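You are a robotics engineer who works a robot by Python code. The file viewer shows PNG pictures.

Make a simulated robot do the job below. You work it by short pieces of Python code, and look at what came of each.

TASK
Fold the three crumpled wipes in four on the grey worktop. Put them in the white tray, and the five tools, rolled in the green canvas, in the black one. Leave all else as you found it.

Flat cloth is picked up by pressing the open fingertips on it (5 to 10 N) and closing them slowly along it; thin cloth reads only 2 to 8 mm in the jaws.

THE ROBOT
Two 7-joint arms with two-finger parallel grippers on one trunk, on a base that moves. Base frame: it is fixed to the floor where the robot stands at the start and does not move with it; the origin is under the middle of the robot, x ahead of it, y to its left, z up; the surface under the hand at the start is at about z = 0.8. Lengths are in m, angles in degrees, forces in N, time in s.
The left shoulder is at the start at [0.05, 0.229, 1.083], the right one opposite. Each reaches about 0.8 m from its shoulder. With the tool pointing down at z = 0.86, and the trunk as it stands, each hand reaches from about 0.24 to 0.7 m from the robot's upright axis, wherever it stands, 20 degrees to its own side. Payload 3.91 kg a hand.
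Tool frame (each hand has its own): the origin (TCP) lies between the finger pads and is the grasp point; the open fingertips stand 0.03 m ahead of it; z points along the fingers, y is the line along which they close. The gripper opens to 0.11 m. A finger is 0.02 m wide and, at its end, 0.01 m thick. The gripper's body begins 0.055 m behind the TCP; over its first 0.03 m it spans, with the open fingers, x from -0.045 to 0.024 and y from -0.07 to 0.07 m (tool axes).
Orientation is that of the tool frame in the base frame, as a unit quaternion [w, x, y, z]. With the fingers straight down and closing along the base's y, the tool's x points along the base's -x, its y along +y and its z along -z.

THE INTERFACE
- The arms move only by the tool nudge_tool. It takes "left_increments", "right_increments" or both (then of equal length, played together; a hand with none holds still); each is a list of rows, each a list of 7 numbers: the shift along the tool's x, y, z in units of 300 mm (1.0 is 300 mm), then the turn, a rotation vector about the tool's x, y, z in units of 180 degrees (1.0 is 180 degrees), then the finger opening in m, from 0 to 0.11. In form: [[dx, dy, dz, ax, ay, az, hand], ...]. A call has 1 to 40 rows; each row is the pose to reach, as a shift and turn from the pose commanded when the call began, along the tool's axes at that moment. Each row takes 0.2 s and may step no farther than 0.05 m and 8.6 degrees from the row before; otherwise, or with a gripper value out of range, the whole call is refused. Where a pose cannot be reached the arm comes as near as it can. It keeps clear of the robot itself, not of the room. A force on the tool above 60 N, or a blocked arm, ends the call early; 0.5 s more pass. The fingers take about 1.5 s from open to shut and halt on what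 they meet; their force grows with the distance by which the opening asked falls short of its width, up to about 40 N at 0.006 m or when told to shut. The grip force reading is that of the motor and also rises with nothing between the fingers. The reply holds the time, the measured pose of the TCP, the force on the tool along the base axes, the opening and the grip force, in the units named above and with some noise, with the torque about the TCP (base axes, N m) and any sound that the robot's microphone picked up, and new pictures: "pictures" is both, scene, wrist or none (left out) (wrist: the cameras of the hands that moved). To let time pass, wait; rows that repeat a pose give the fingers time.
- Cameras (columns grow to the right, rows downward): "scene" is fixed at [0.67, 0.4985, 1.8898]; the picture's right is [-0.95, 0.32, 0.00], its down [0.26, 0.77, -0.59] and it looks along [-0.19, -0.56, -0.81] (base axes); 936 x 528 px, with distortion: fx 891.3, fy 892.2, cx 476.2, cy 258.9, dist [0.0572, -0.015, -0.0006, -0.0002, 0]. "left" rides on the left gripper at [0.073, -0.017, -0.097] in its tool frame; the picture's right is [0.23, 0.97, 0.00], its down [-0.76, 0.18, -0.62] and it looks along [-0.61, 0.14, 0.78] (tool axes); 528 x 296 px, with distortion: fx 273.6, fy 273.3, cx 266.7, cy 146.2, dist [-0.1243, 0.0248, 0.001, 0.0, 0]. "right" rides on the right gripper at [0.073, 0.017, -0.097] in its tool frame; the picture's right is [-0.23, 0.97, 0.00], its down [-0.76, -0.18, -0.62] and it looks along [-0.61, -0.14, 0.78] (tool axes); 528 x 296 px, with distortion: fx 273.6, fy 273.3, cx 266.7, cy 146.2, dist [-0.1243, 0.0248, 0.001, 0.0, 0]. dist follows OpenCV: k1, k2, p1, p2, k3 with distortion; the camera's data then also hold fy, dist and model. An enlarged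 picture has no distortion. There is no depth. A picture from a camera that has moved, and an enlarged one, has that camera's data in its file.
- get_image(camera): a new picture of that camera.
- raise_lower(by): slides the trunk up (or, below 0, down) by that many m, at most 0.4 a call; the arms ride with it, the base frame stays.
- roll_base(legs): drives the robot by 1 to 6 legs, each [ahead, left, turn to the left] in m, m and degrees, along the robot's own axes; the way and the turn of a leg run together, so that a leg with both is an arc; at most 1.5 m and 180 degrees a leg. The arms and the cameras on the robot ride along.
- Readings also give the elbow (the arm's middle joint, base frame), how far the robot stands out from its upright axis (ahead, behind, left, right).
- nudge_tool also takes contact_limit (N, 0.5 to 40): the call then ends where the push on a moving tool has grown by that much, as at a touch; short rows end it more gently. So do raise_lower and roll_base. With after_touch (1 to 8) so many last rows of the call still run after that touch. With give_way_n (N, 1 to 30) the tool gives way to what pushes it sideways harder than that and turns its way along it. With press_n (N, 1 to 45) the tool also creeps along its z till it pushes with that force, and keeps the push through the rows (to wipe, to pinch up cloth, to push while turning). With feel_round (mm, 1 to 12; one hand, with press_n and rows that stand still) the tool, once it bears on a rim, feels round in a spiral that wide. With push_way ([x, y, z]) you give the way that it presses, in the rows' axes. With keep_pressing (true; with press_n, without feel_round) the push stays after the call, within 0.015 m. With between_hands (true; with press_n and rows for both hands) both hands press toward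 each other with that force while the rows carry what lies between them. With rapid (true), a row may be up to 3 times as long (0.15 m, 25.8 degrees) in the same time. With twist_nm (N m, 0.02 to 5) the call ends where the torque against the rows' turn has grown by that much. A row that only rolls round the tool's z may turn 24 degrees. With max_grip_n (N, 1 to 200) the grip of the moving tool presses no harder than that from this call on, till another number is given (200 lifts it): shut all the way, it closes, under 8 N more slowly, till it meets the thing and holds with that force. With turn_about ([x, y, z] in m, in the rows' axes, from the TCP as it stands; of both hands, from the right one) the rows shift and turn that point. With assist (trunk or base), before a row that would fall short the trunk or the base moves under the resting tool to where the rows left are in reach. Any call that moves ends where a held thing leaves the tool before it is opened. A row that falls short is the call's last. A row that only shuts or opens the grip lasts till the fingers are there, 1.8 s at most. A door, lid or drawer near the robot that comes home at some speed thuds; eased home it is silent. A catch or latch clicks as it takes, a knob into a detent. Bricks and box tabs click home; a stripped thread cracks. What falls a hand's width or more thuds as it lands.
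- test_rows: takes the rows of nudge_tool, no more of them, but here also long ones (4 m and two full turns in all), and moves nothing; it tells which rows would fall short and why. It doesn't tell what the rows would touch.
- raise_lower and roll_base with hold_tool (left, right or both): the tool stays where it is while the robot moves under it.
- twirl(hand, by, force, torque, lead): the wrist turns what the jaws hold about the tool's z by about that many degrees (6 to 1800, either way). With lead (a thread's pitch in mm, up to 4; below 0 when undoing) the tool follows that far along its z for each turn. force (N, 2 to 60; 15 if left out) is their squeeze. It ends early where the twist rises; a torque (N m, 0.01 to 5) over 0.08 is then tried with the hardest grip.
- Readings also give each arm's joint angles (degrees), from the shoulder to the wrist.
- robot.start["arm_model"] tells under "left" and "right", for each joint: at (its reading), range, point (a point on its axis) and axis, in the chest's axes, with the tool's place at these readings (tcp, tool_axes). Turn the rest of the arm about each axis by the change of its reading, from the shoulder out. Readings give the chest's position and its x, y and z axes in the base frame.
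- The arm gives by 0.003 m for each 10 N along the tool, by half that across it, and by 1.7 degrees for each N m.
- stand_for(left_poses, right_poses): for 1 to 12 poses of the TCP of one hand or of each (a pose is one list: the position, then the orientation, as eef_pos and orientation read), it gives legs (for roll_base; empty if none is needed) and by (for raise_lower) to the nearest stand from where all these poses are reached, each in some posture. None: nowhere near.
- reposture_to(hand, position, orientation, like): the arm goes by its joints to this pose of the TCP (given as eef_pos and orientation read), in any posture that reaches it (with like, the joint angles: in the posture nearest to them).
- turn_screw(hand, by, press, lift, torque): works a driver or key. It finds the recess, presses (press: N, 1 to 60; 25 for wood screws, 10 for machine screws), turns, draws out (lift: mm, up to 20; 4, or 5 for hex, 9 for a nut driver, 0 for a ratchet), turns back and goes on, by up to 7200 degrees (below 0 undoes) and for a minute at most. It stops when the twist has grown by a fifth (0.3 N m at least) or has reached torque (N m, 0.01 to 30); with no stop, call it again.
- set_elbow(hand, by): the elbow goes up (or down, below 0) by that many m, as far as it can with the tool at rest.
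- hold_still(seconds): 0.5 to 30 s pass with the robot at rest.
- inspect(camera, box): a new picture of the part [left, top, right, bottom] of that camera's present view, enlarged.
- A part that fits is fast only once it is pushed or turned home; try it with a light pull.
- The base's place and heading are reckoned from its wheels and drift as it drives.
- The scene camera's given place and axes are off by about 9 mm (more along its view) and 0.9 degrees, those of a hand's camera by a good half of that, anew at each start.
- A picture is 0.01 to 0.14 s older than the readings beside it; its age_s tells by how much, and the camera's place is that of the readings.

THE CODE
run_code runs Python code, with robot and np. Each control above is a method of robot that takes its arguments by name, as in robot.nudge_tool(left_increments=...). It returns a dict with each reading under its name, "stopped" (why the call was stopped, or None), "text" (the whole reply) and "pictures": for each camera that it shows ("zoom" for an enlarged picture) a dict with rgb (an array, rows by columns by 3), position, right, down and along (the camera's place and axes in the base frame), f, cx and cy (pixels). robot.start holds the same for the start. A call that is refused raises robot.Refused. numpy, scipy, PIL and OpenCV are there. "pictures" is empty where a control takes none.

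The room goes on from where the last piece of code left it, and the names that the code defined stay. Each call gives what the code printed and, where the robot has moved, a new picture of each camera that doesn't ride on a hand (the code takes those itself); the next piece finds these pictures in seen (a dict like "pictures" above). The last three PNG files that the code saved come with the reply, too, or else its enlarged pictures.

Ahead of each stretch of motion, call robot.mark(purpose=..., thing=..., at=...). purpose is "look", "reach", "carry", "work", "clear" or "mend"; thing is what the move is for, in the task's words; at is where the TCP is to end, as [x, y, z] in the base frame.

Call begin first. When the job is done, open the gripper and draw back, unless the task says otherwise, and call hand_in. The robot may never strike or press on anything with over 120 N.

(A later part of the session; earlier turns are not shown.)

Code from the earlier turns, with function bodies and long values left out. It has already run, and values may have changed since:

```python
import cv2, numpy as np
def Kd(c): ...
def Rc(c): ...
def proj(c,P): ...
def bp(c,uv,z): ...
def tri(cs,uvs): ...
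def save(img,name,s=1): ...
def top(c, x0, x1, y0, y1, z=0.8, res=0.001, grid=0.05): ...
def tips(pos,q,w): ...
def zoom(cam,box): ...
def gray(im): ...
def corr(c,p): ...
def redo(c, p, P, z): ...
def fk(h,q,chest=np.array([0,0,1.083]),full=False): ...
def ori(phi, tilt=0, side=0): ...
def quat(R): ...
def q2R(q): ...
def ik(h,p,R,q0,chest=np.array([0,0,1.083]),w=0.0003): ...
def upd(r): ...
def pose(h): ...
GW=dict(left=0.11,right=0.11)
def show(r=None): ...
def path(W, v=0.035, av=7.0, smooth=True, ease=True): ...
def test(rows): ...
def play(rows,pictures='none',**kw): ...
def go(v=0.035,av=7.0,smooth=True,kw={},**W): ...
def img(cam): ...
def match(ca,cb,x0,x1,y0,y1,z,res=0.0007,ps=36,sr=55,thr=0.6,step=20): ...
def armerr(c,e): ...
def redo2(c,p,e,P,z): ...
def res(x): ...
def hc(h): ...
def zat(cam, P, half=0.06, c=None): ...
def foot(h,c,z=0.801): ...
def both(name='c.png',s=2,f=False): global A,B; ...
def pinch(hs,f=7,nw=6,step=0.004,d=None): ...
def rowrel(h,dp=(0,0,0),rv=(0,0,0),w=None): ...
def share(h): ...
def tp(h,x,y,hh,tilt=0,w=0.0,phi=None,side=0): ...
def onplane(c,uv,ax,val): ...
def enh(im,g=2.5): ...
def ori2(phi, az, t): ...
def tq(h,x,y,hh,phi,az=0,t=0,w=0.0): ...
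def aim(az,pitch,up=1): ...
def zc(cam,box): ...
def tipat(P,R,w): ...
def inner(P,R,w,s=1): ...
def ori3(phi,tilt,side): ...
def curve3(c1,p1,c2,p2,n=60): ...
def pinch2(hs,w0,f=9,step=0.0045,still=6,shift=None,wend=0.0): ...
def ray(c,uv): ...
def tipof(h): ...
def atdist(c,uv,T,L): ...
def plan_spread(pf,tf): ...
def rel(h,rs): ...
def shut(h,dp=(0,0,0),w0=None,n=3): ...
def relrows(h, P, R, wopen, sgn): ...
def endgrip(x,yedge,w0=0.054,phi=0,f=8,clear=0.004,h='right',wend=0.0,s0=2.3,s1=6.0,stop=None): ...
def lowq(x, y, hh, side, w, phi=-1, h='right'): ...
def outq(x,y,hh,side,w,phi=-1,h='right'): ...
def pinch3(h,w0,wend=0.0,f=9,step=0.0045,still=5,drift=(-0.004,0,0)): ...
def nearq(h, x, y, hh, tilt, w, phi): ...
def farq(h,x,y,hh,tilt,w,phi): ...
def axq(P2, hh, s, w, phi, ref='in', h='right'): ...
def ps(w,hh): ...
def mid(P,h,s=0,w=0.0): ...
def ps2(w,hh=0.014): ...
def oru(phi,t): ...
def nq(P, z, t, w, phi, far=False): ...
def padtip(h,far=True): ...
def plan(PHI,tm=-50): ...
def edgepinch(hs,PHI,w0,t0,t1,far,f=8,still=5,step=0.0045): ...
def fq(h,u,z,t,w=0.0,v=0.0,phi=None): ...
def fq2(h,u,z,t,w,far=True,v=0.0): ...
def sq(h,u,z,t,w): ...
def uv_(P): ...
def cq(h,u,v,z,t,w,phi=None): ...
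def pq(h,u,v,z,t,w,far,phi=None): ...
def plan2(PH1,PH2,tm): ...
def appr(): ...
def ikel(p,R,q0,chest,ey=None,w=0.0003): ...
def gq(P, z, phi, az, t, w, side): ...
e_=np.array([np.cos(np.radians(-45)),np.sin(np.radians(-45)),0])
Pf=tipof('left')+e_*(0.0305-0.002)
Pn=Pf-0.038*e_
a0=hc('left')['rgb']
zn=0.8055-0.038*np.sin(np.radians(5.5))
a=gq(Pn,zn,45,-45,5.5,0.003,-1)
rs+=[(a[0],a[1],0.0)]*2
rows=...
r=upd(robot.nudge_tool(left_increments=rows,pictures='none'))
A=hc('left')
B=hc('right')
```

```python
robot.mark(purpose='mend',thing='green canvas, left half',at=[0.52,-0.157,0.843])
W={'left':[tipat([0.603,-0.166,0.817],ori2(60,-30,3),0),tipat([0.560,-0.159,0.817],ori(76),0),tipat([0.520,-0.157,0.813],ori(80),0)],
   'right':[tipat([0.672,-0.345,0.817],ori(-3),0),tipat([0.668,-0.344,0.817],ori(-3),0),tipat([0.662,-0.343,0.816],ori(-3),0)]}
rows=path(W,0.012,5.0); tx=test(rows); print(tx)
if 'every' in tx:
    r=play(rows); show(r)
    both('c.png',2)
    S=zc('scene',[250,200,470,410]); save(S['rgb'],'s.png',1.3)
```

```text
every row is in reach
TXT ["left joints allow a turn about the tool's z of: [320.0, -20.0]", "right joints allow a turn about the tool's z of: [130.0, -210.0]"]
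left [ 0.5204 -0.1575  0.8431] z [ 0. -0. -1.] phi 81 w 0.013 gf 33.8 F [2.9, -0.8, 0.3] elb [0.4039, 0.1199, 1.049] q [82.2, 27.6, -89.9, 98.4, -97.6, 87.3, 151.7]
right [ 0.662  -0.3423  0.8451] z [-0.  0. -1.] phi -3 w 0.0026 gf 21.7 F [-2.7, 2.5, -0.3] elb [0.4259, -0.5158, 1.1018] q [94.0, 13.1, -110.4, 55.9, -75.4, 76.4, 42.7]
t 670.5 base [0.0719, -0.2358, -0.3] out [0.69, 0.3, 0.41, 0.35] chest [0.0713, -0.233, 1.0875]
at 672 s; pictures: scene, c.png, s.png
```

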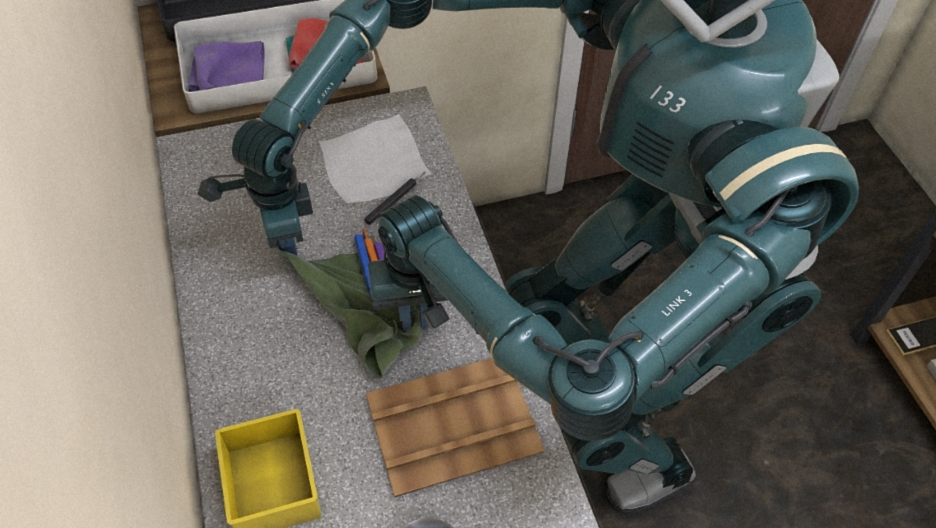

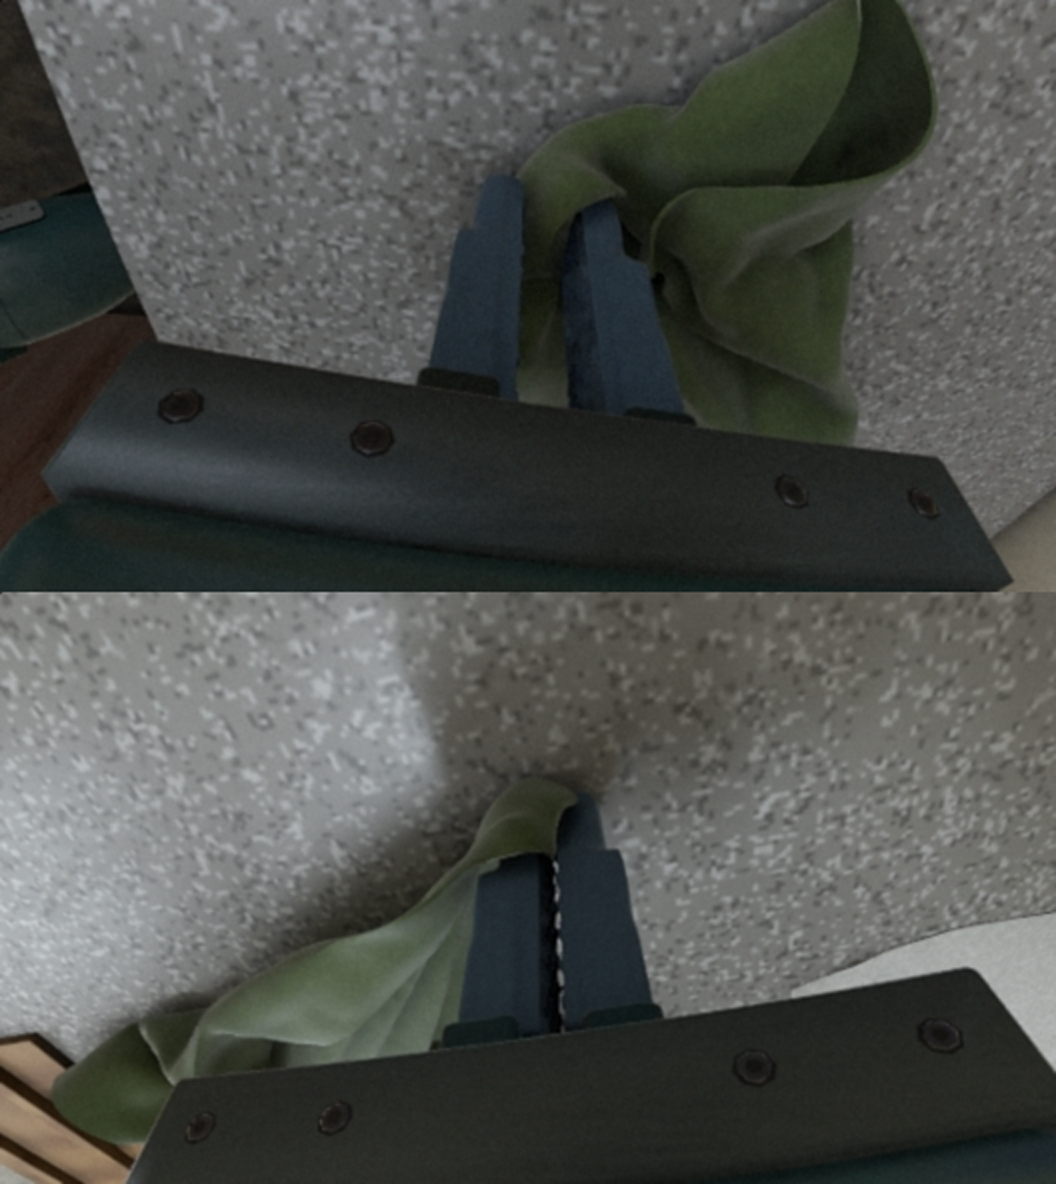

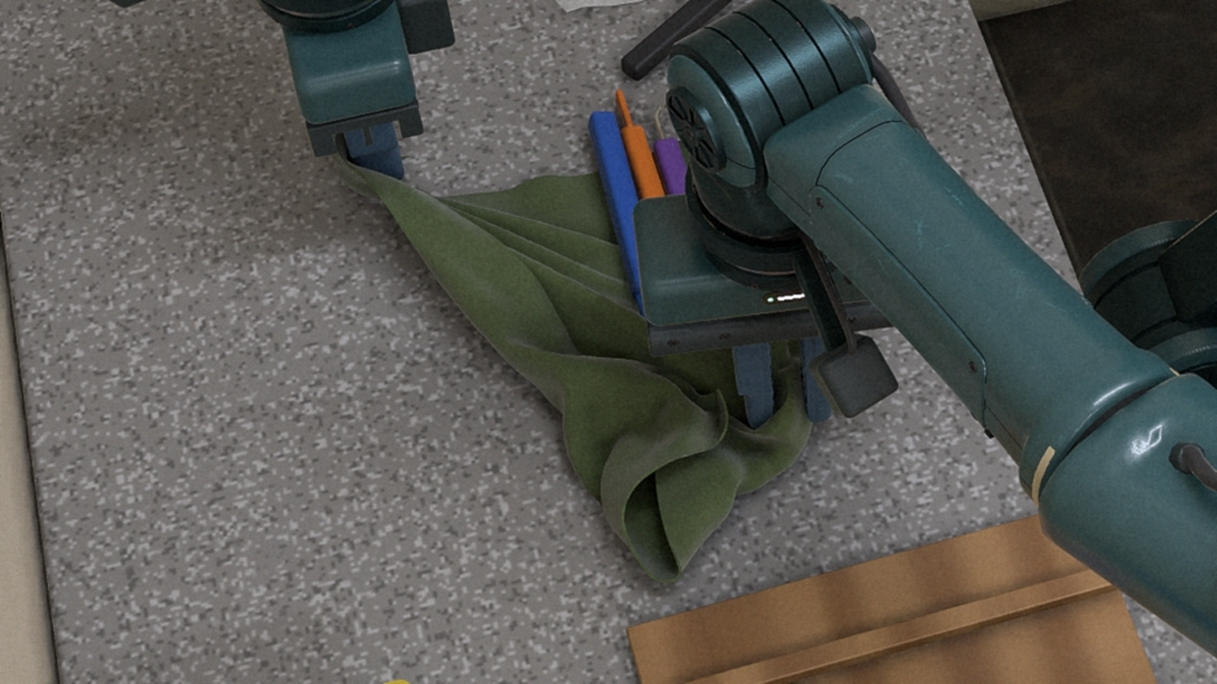

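```python
robot.mark(purpose='mend',thing='green canvas, far left corner',at=[0.555,-0.145,0.90])
r=upd(robot.nudge_tool(left_increments=[rowrel('left',dp=(0.003,0,-0.004),w=0.0),rowrel('left',dp=(0.003,0,-0.004),w=0.026)],pictures='none')); GW['left']=0.026
rows=path({'left':[tipat([0.524,-0.158,0.85],ori(80),0.028),tipat([0.550,-0.140,0.875],ori(50),0.03)]},0.02,7.0)
r=play(rows); show(r)
A=hc('left'); save(A['rgb'],'c.png',2.5)
ZL=zc('left',[170,0,400,150]); save(ZL['rgb'],'l.png',2.5)
S=zc('scene',[320,280,440,390]); save(S['rgb'],'s.png',1.3)
```

```text
TXT ["left joints allow a turn about the tool's z of: [280.0, -50.0]"]
left [ 0.5508 -0.1401  0.9052] z [-0.01  0.   -1.  ] phi 50 w 0.0302 gf 0.1 F [-0.3, 0.7, 0.1] elb [0.406, 0.1221, 1.0792] q [88.0, 27.9, -85.9, 92.5, -91.5, 93.6, 114.6]
right [ 0.662  -0.3429  0.8457] z [ 0. -0. -1.] phi -3 w 0.0026 gf 21.1 F [-0.1, 0.4, 0.0] elb [0.426, -0.517, 1.1022] q [94.1, 13.3, -110.4, 56.1, -75.5, 76.3, 43.0]
t 674.9 base [0.0719, -0.2358, -0.3] out [0.69, 0.3, 0.42, 0.35] chest [0.0713, -0.233, 1.0875]
at 675 s; pictures: scene, c.png, l.png, s.png
```

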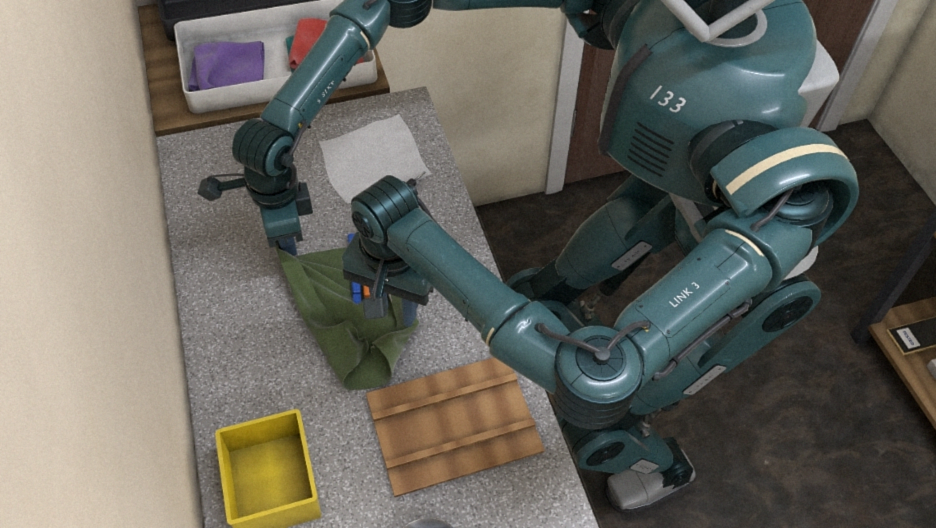

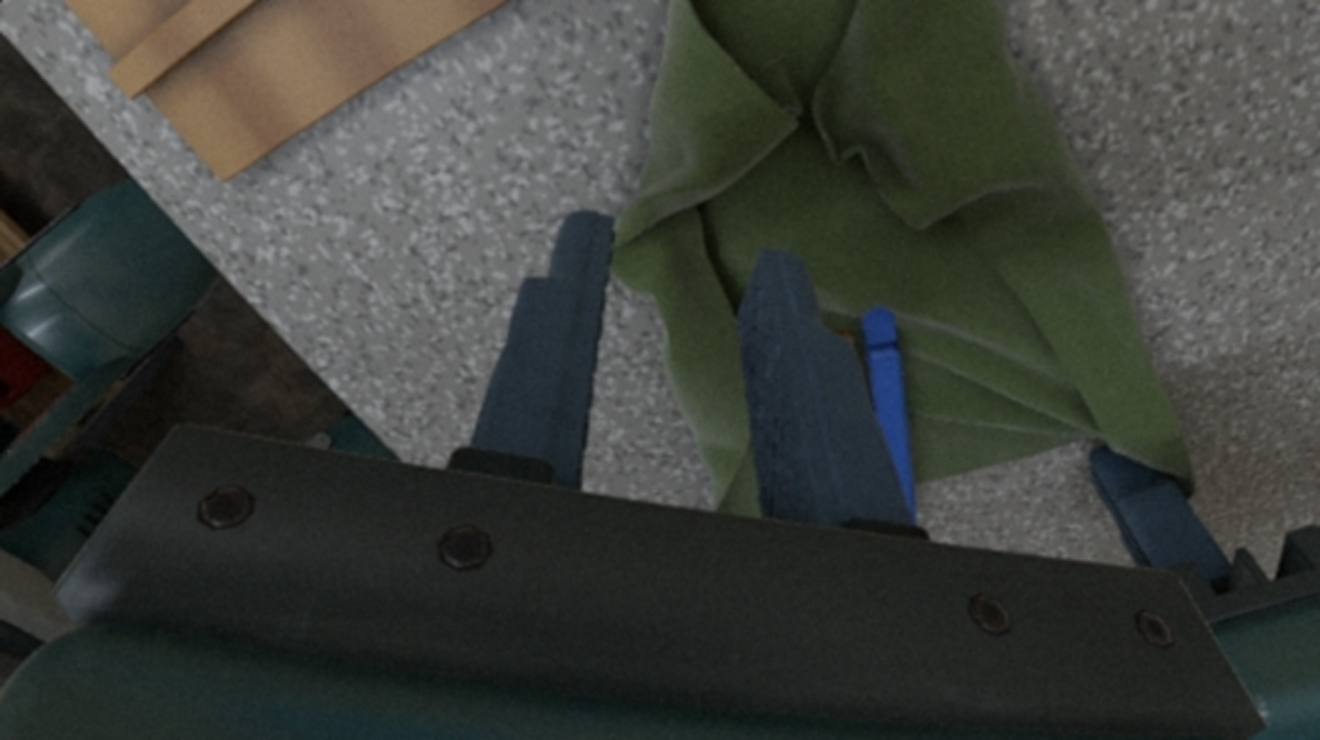

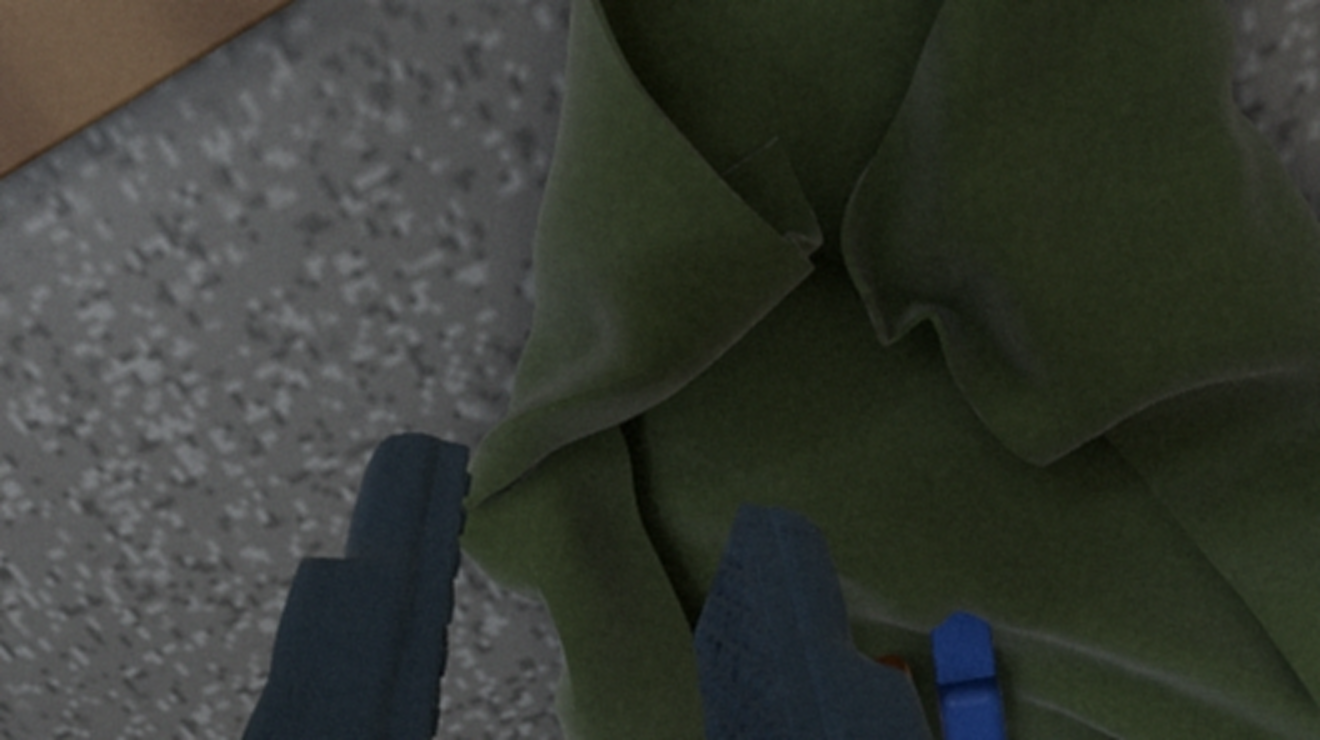

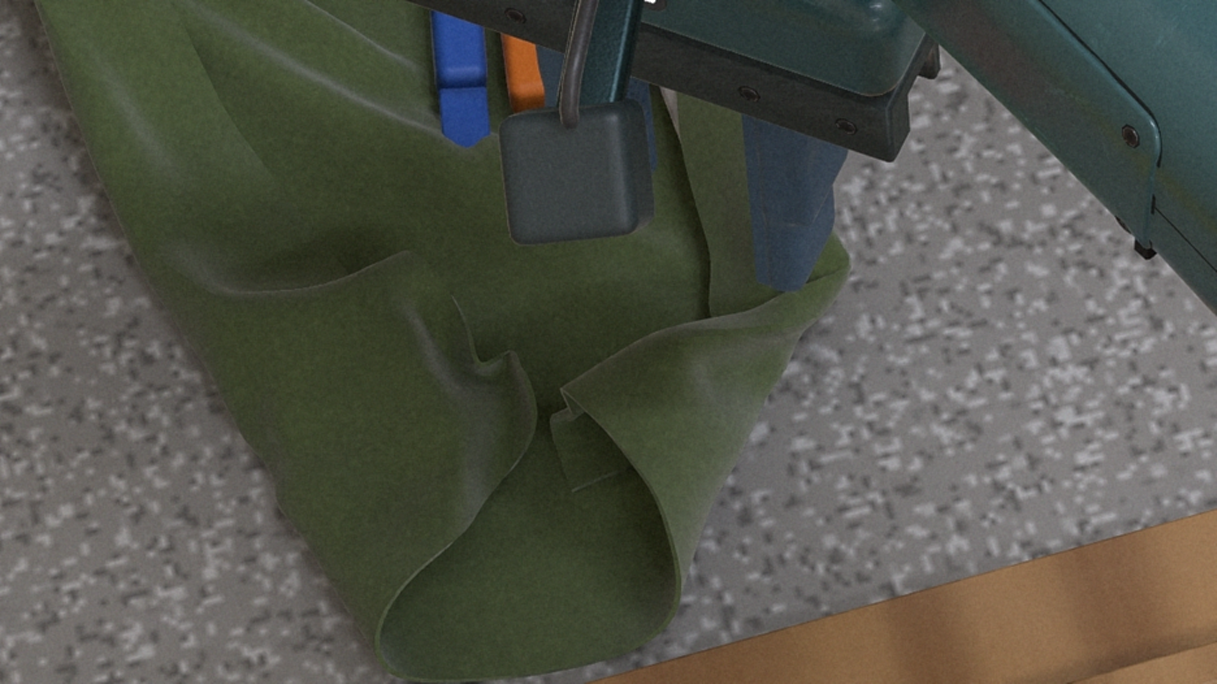

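```python
for k,a,b in [('farlip1',(885,343),(513,353)),('farlip2',(1043,463),(413,251)),('notch',(930,318),(480,362)),('neartip',(812,262),(561,389)),('nearcorner',(776,140),(573,490)),('nearfold',(470,510),(849,265)),('blade',(962,613),(466,147))]:
    print(k,tri([ZL,S],[np.array(a)/2.5,np.array(b)/1.3]))
S=zc('scene',[260,230,440,400]); save(top(S,0.44,0.72,-0.38,-0.06,0.805,0.0003,0.02),'t.png')
```

```text
farlip1 (array([ 0.5921, -0.1668,  0.8022]), [array([-0.7, -0.2]), array([-0.9, -0.4])])
farlip2 (array([ 0.6077, -0.1888,  0.8198]), [array([-0.3, -0.6]), array([-0.3, -0.8])])
notch (array([ 0.5998, -0.1647,  0.8055]), [array([-0.3, -0.1]), array([-0.4, -0.2])])
neartip (array([ 0.5861, -0.1404,  0.825 ]), [array([-0.3,  0. ]), array([-0.4, -0.1])])
nearcorner (array([ 0.5879, -0.1312,  0.7972]), [array([-0.2,  0. ]), array([-0.2, -0. ])])
nearfold (array([ 0.5144, -0.165 ,  0.8004]), [array([-0.6,  3.3]), array([-1.7,  4.9])])
blade (array([ 0.5884, -0.2202,  0.8077]), [array([ 0.1, -0.5]), array([ 0.3, -0.7])])
at 675 s; pictures: t.png
```

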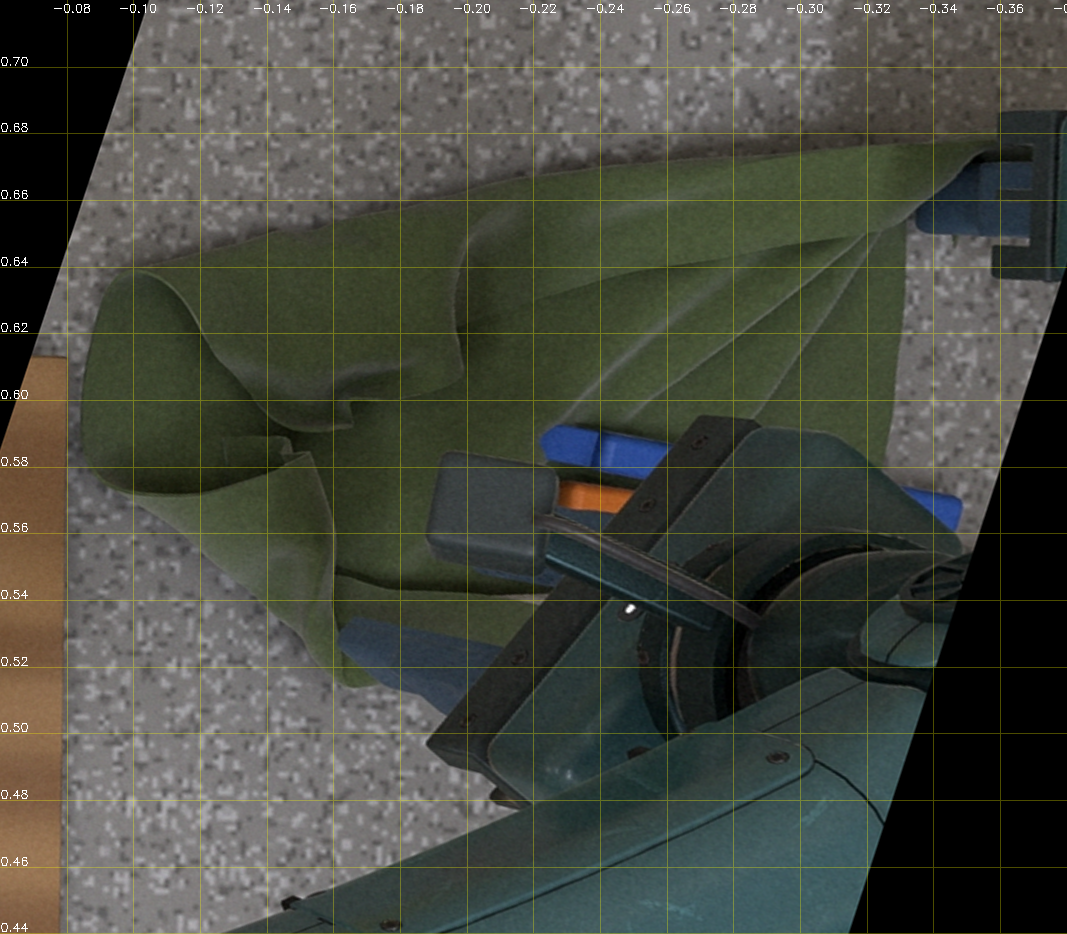

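```python
robot.mark(purpose='mend',thing='green canvas, near flap',at=[0.505,-0.315,0.90])
r=upd(robot.nudge_tool(right_increments=[rowrel('right',dp=(0,0,-0.005),w=0.0),rowrel('right',dp=(0,0,-0.005),w=0.02)],pictures='none')); GW['right']=0.02
W={'right':[tipat([0.664,-0.346,0.845],ori(-3),0.024),tipat([0.59,-0.335,0.878],ori(-3),0.035),tipat([0.505,-0.315,0.870],ori(-3),0.044)],
   'left':[tipat([0.554,-0.139,0.873],ori(40),0.034),tipat([0.563,-0.137,0.865],ori(12),0.044),tipat([0.571,-0.136,0.850],ori(-15),0.05)]}
rows=path(W,0.028,7.0); tx=test(rows); print(tx)
if 'every' in tx:
    r=play(rows); show(r)
    A=hc('left');B=hc('right'); save(np.vstack([foot('left',A,0.812),foot('right',B,0.805)]),'c.png',2)
    S=zc('scene',[250,200,470,410]); save(S['rgb'],'s.png',1.3)
```

```text
every row is in reach
TXT ["left joints allow a turn about the tool's z of: [210.0, -120.0]", "right joints allow a turn about the tool's z of: [100.0, -240.0]"]
left [ 0.5708 -0.1359  0.8801] z [ 0. -0. -1.] phi -15 w 0.0502 gf 0.0 F [0.0, 0.5, 0.4] elb [0.4081, 0.117, 1.0682] q [86.0, 26.9, -87.5, 87.8, -93.7, 90.5, 46.2]
right [ 0.505  -0.3155  0.9004] z [ 0.01  0.   -1.  ] phi -3 w 0.0435 gf 0.1 F [0.5, 0.3, 0.1] elb [0.3939, -0.5838, 1.171] q [108.4, 26.3, -111.9, 103.2, -76.8, 73.2, 74.5]
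t 678.4 base [0.0719, -0.2358, -0.3] out [0.6, 0.3, 0.41, 0.41] chest [0.0713, -0.233, 1.0877]
at 678 s; pictures: scene, c.png, s.png
```

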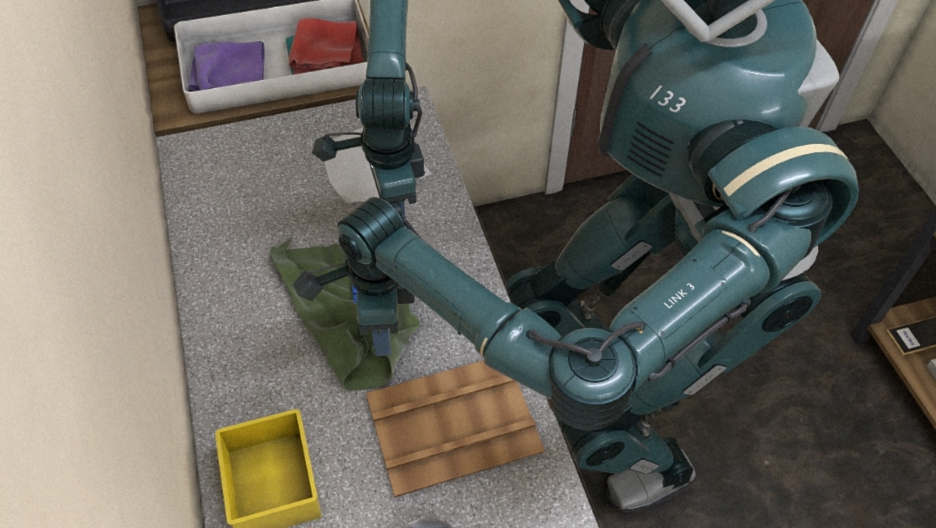

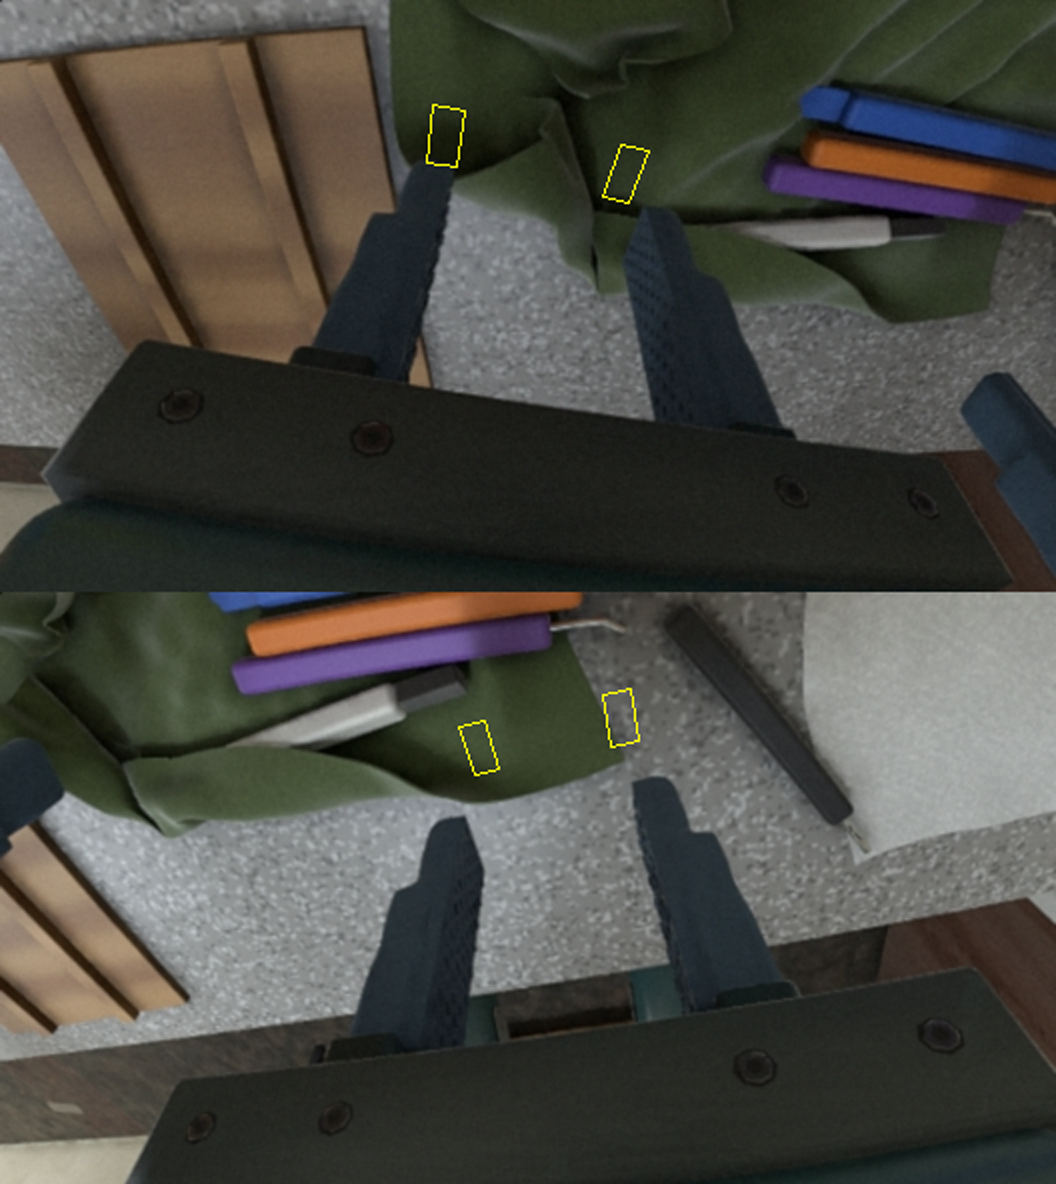

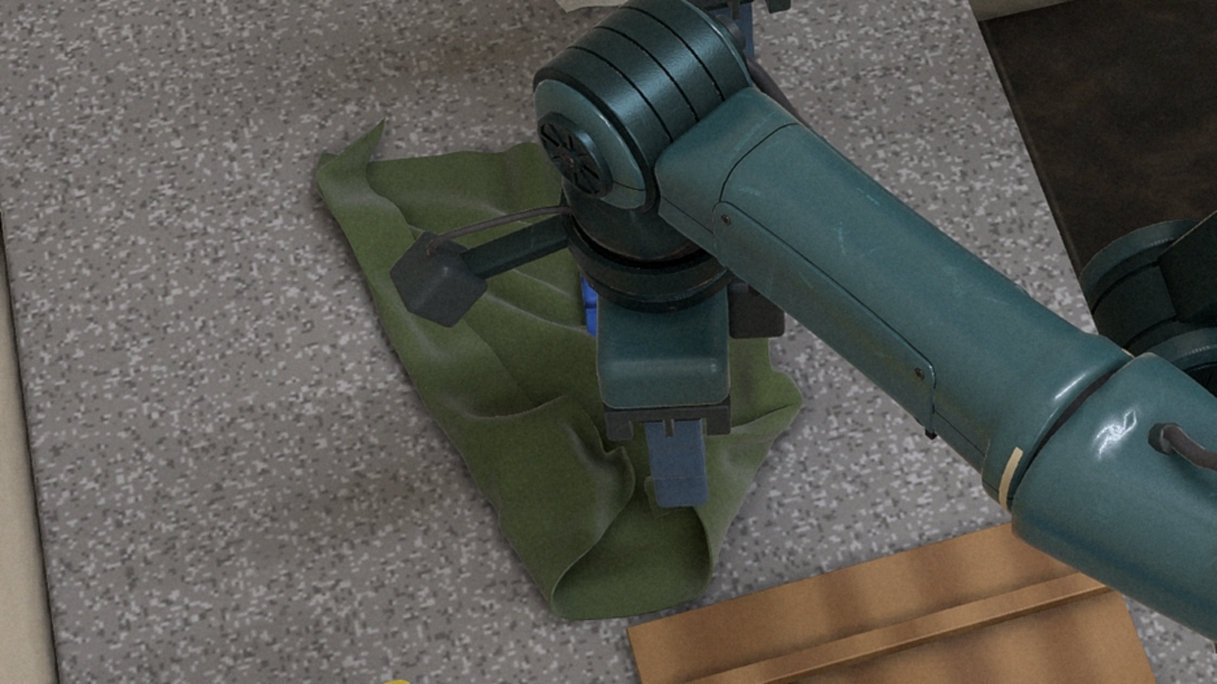

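```python
robot.mark(purpose='mend',thing='green canvas, near corners',at=[0.503,-0.313,0.835])
W={'left':[tipat([0.573,-0.137,0.806],ori(-15),0.048)],'right':[tipat([0.503,-0.3125,0.809],ori(-3),0.046)]}
r=play(path(W,0.016,7.0)); show(r)
a0=np.hstack([hc('left')['rgb'],foot('right',hc('right'),0.804)])
r=upd(robot.nudge_tool(left_increments=[rowrel('left',w=0.0)],max_grip_n=35,pictures='none')); GW['left']=0.0
r=pinch3('right',0.046,0.0,8,0.0045,4,(0,0.008,0))
A=hc('left');B=hc('right'); save(np.vstack([a0,np.hstack([A['rgb'],B['rgb']])]),'c.png',1.6)
```

```text
TXT ["left joints allow a turn about the tool's z of: [210.0, -130.0]", "right joints allow a turn about the tool's z of: [110.0, -240.0]"]
left [ 0.5729 -0.1371  0.8357] z [ 0.01 -0.   -1.  ] phi -15 w 0.047 gf 0.0 F [-0.4, 0.9, 0.2] elb [0.407, 0.1141, 1.047] q [81.9, 26.3, -89.6, 86.4, -97.4, 86.0, 45.7]
right [ 0.5027 -0.312   0.8384] z [-0.    0.01 -1.  ] phi -3 w 0.0435 gf 0.0 F [0.5, 0.6, 0.4] elb [0.4051, -0.575, 1.1381] q [101.8, 24.4, -115.3, 101.8, -82.8, 67.8, 76.3]
t 680.2 base [0.0719, -0.2358, -0.3] out [0.6, 0.3, 0.41, 0.4] chest [0.0712, -0.233, 1.0877]
TXT ["right joints allow a turn about the tool's z of: [110.0, -250.0]"]
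left [ 0.5726 -0.1371  0.8361] z [ 0.01 -0.   -1.  ] phi -15 w 0.0029 gf 40.3 F [-0.2, 0.6, 0.2] elb [0.407, 0.1141, 1.047] q [81.9, 26.3, -89.6, 86.4, -97.4, 86.0, 45.7]
right [ 0.503  -0.3036  0.8347] z [ 0.    0.01 -1.  ] phi -3 w 0.0026 gf 21.1 F [0.6, 0.1, 8.5] elb [0.4089, -0.5682, 1.1351] q [101.0, 22.9, -115.1, 101.0, -83.3, 67.7, 77.3]
t 686.8 base [0.0719, -0.2358, -0.3] out [0.6, 0.3, 0.41, 0.4] chest [0.0708, -0.233, 1.0877]
at 687 s; pictures: scene, c.png
```

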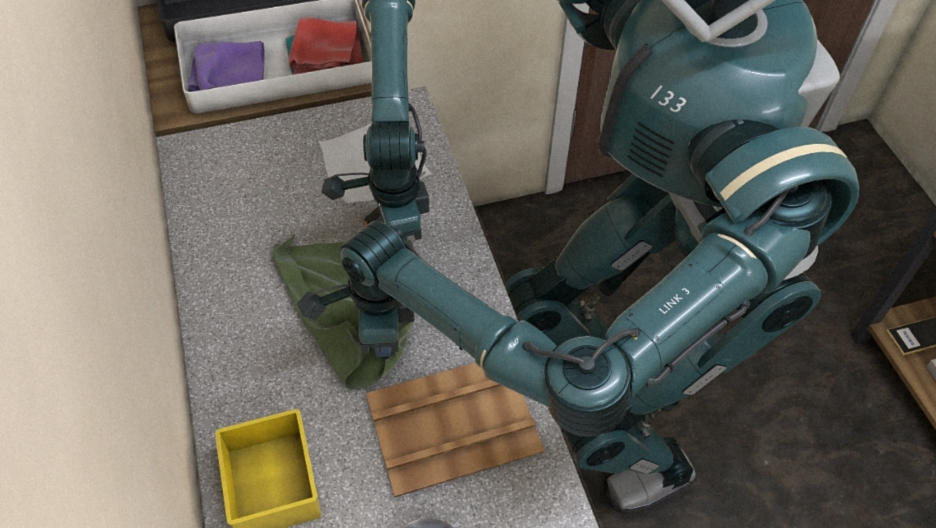

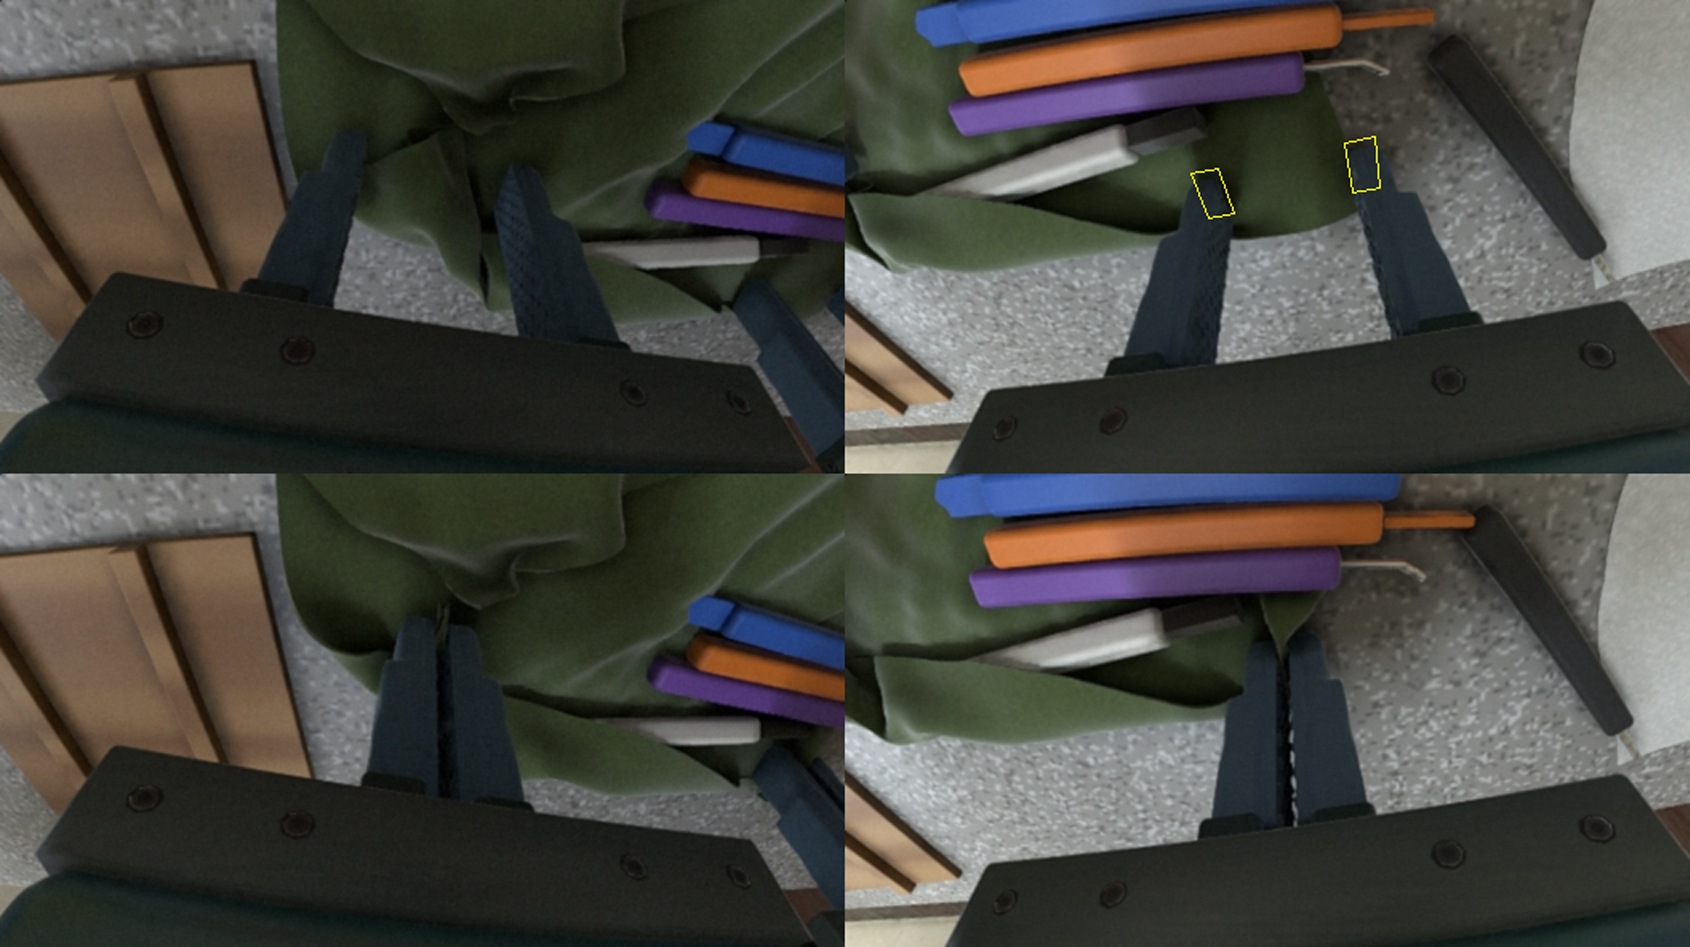

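```python
robot.mark(purpose='mend',thing='green canvas, near flap drawn out',at=[0.425,-0.128,0.84])
W={'left':[tipat([0.565,-0.135,0.835],ori(-13,4),0),tipat([0.515,-0.130,0.848],ori(-8,14),0),tipat([0.462,-0.128,0.826],ori(-5,20),0),tipat([0.425,-0.128,0.810],ori(-5,20),0)],
   'right':[tipat([0.502,-0.304,0.811],ori(-3,1),0),tipat([0.485,-0.308,0.814],ori(-3,6),0),tipat([0.445,-0.314,0.814],ori(-4,12),0),tipat([0.408,-0.317,0.813],ori(-5,14),0)]}
rows=path(W,0.014,5.0); tx=test(rows); print(tx)
if 'every' in tx:
    r=play(rows); show(r)
    both('c.png',2)
    S=zc('scene',[280,200,540,410]); save(S['rgb'],'s.png',1.3)
```

```text
every row is in reach
TXT ["left joints allow a turn about the tool's z of: [290.0, -100.0]", "right joints allow a turn about the tool's z of: [60.0, -300.0]"]
left [ 0.4154 -0.1271  0.8386] z [ 0.34 -0.   -0.94] phi -6 w 0.0029 gf 39.8 F [0.1, 0.9, 0.3] elb [0.3732, 0.1721, 1.0411] q [79.9, 38.5, -97.0, 135.3, -124.7, 89.2, 93.5]
right [ 0.4005 -0.3174  0.839 ] z [ 0.23 -0.   -0.97] phi -5 w 0.0026 gf 20.8 F [0.6, 0.6, -0.3] elb [0.3981, -0.583, 1.1579] q [106.0, 25.7, -119.7, 132.0, -108.3, 67.7, 114.2]
t 690.3 base [0.0719, -0.2358, -0.3] out [0.4, 0.3, 0.47, 0.41] chest [0.0712, -0.2332, 1.0886]
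at 690 s; pictures: scene, c.png, s.png
```

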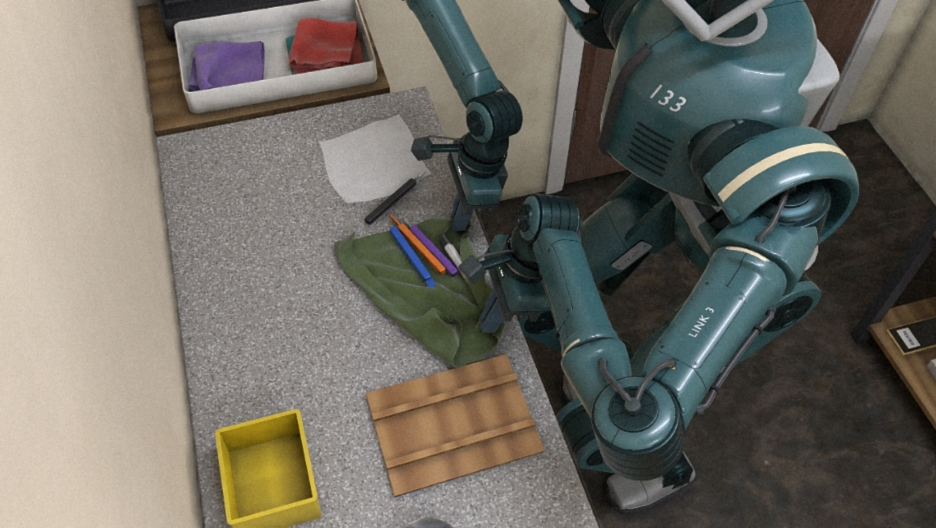

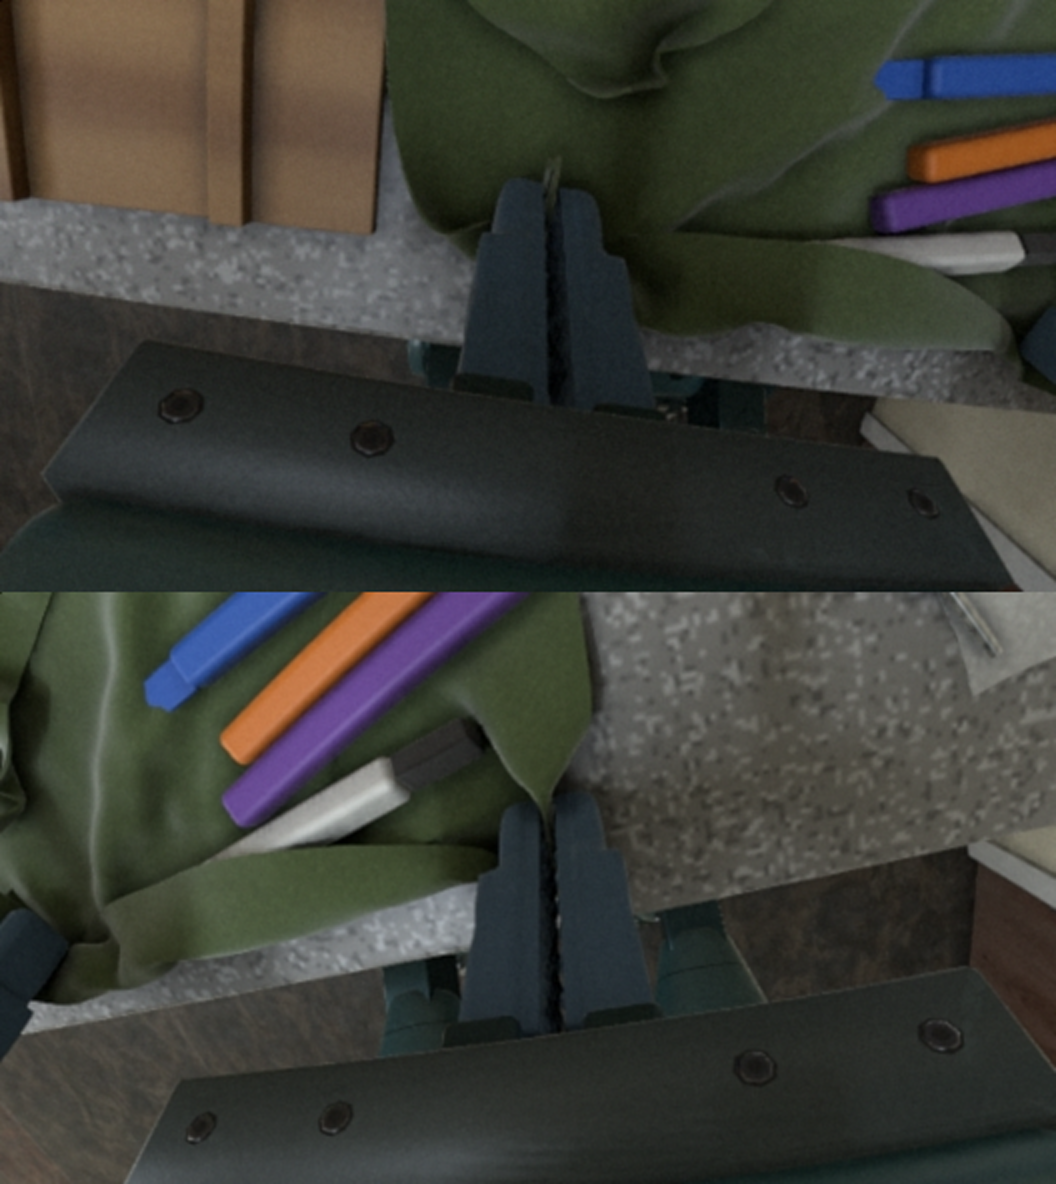

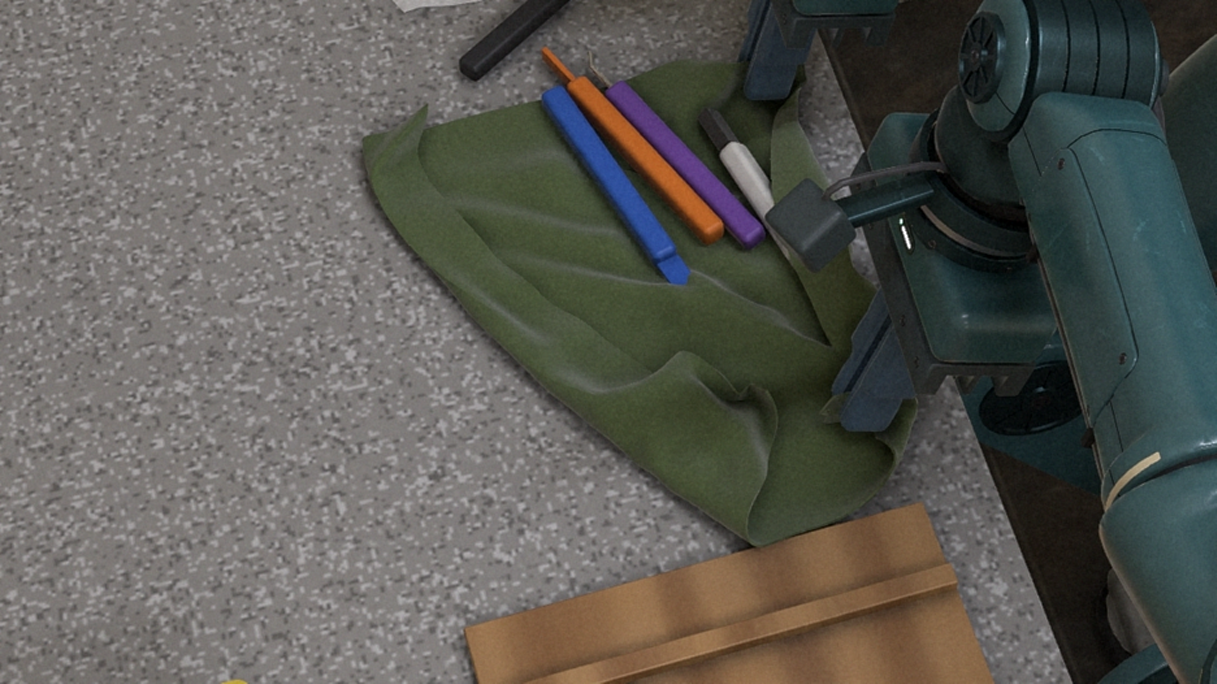

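```python
robot.mark(purpose='mend',thing='green canvas, near flap drawn out',at=[0.40,-0.122,0.89])
W={'left':[tipat([0.421,-0.126,0.835],ori(-5,14),0),tipat([0.412,-0.121,0.866],ori(-5,10),0)],
   'right':[tipat([0.408,-0.317,0.825],ori(-5,12),0),tipat([0.407,-0.317,0.842],ori(-5,10),0)]}
rows=path(W,0.010,5.0); tx=test(rows); print(tx)
if 'every' in tx:
    r=play(rows); show(r)
    both('c.png',2)
    S=zc('scene',[320,200,540,380]); save(S['rgb'],'s.png',1.3)
```

```text
every row is in reach
TXT ["left joints allow a turn about the tool's z of: [260.0, -90.0]", "right joints allow a turn about the tool's z of: [60.0, -280.0]"]
left [ 0.4068 -0.1211  0.8961] z [ 0.17  0.   -0.99] phi -5 w 0.0029 gf 40.4 F [0.2, 0.1, 0.0] elb [0.373, 0.1789, 1.074] q [86.3, 40.1, -87.7, 133.4, -101.8, 92.6, 88.1]
right [ 0.4018 -0.3175  0.8713] z [ 0.18  0.   -0.98] phi -5 w 0.0026 gf 20.2 F [0.4, 1.1, -0.1] elb [0.3882, -0.593, 1.1791] q [110.3, 27.8, -116.3, 131.3, -97.8, 67.9, 107.6]
t 692.3 base [0.0719, -0.2358, -0.3] out [0.42, 0.3, 0.47, 0.42] chest [0.0713, -0.2331, 1.0892]
at 692 s; pictures: scene, c.png, s.png
```

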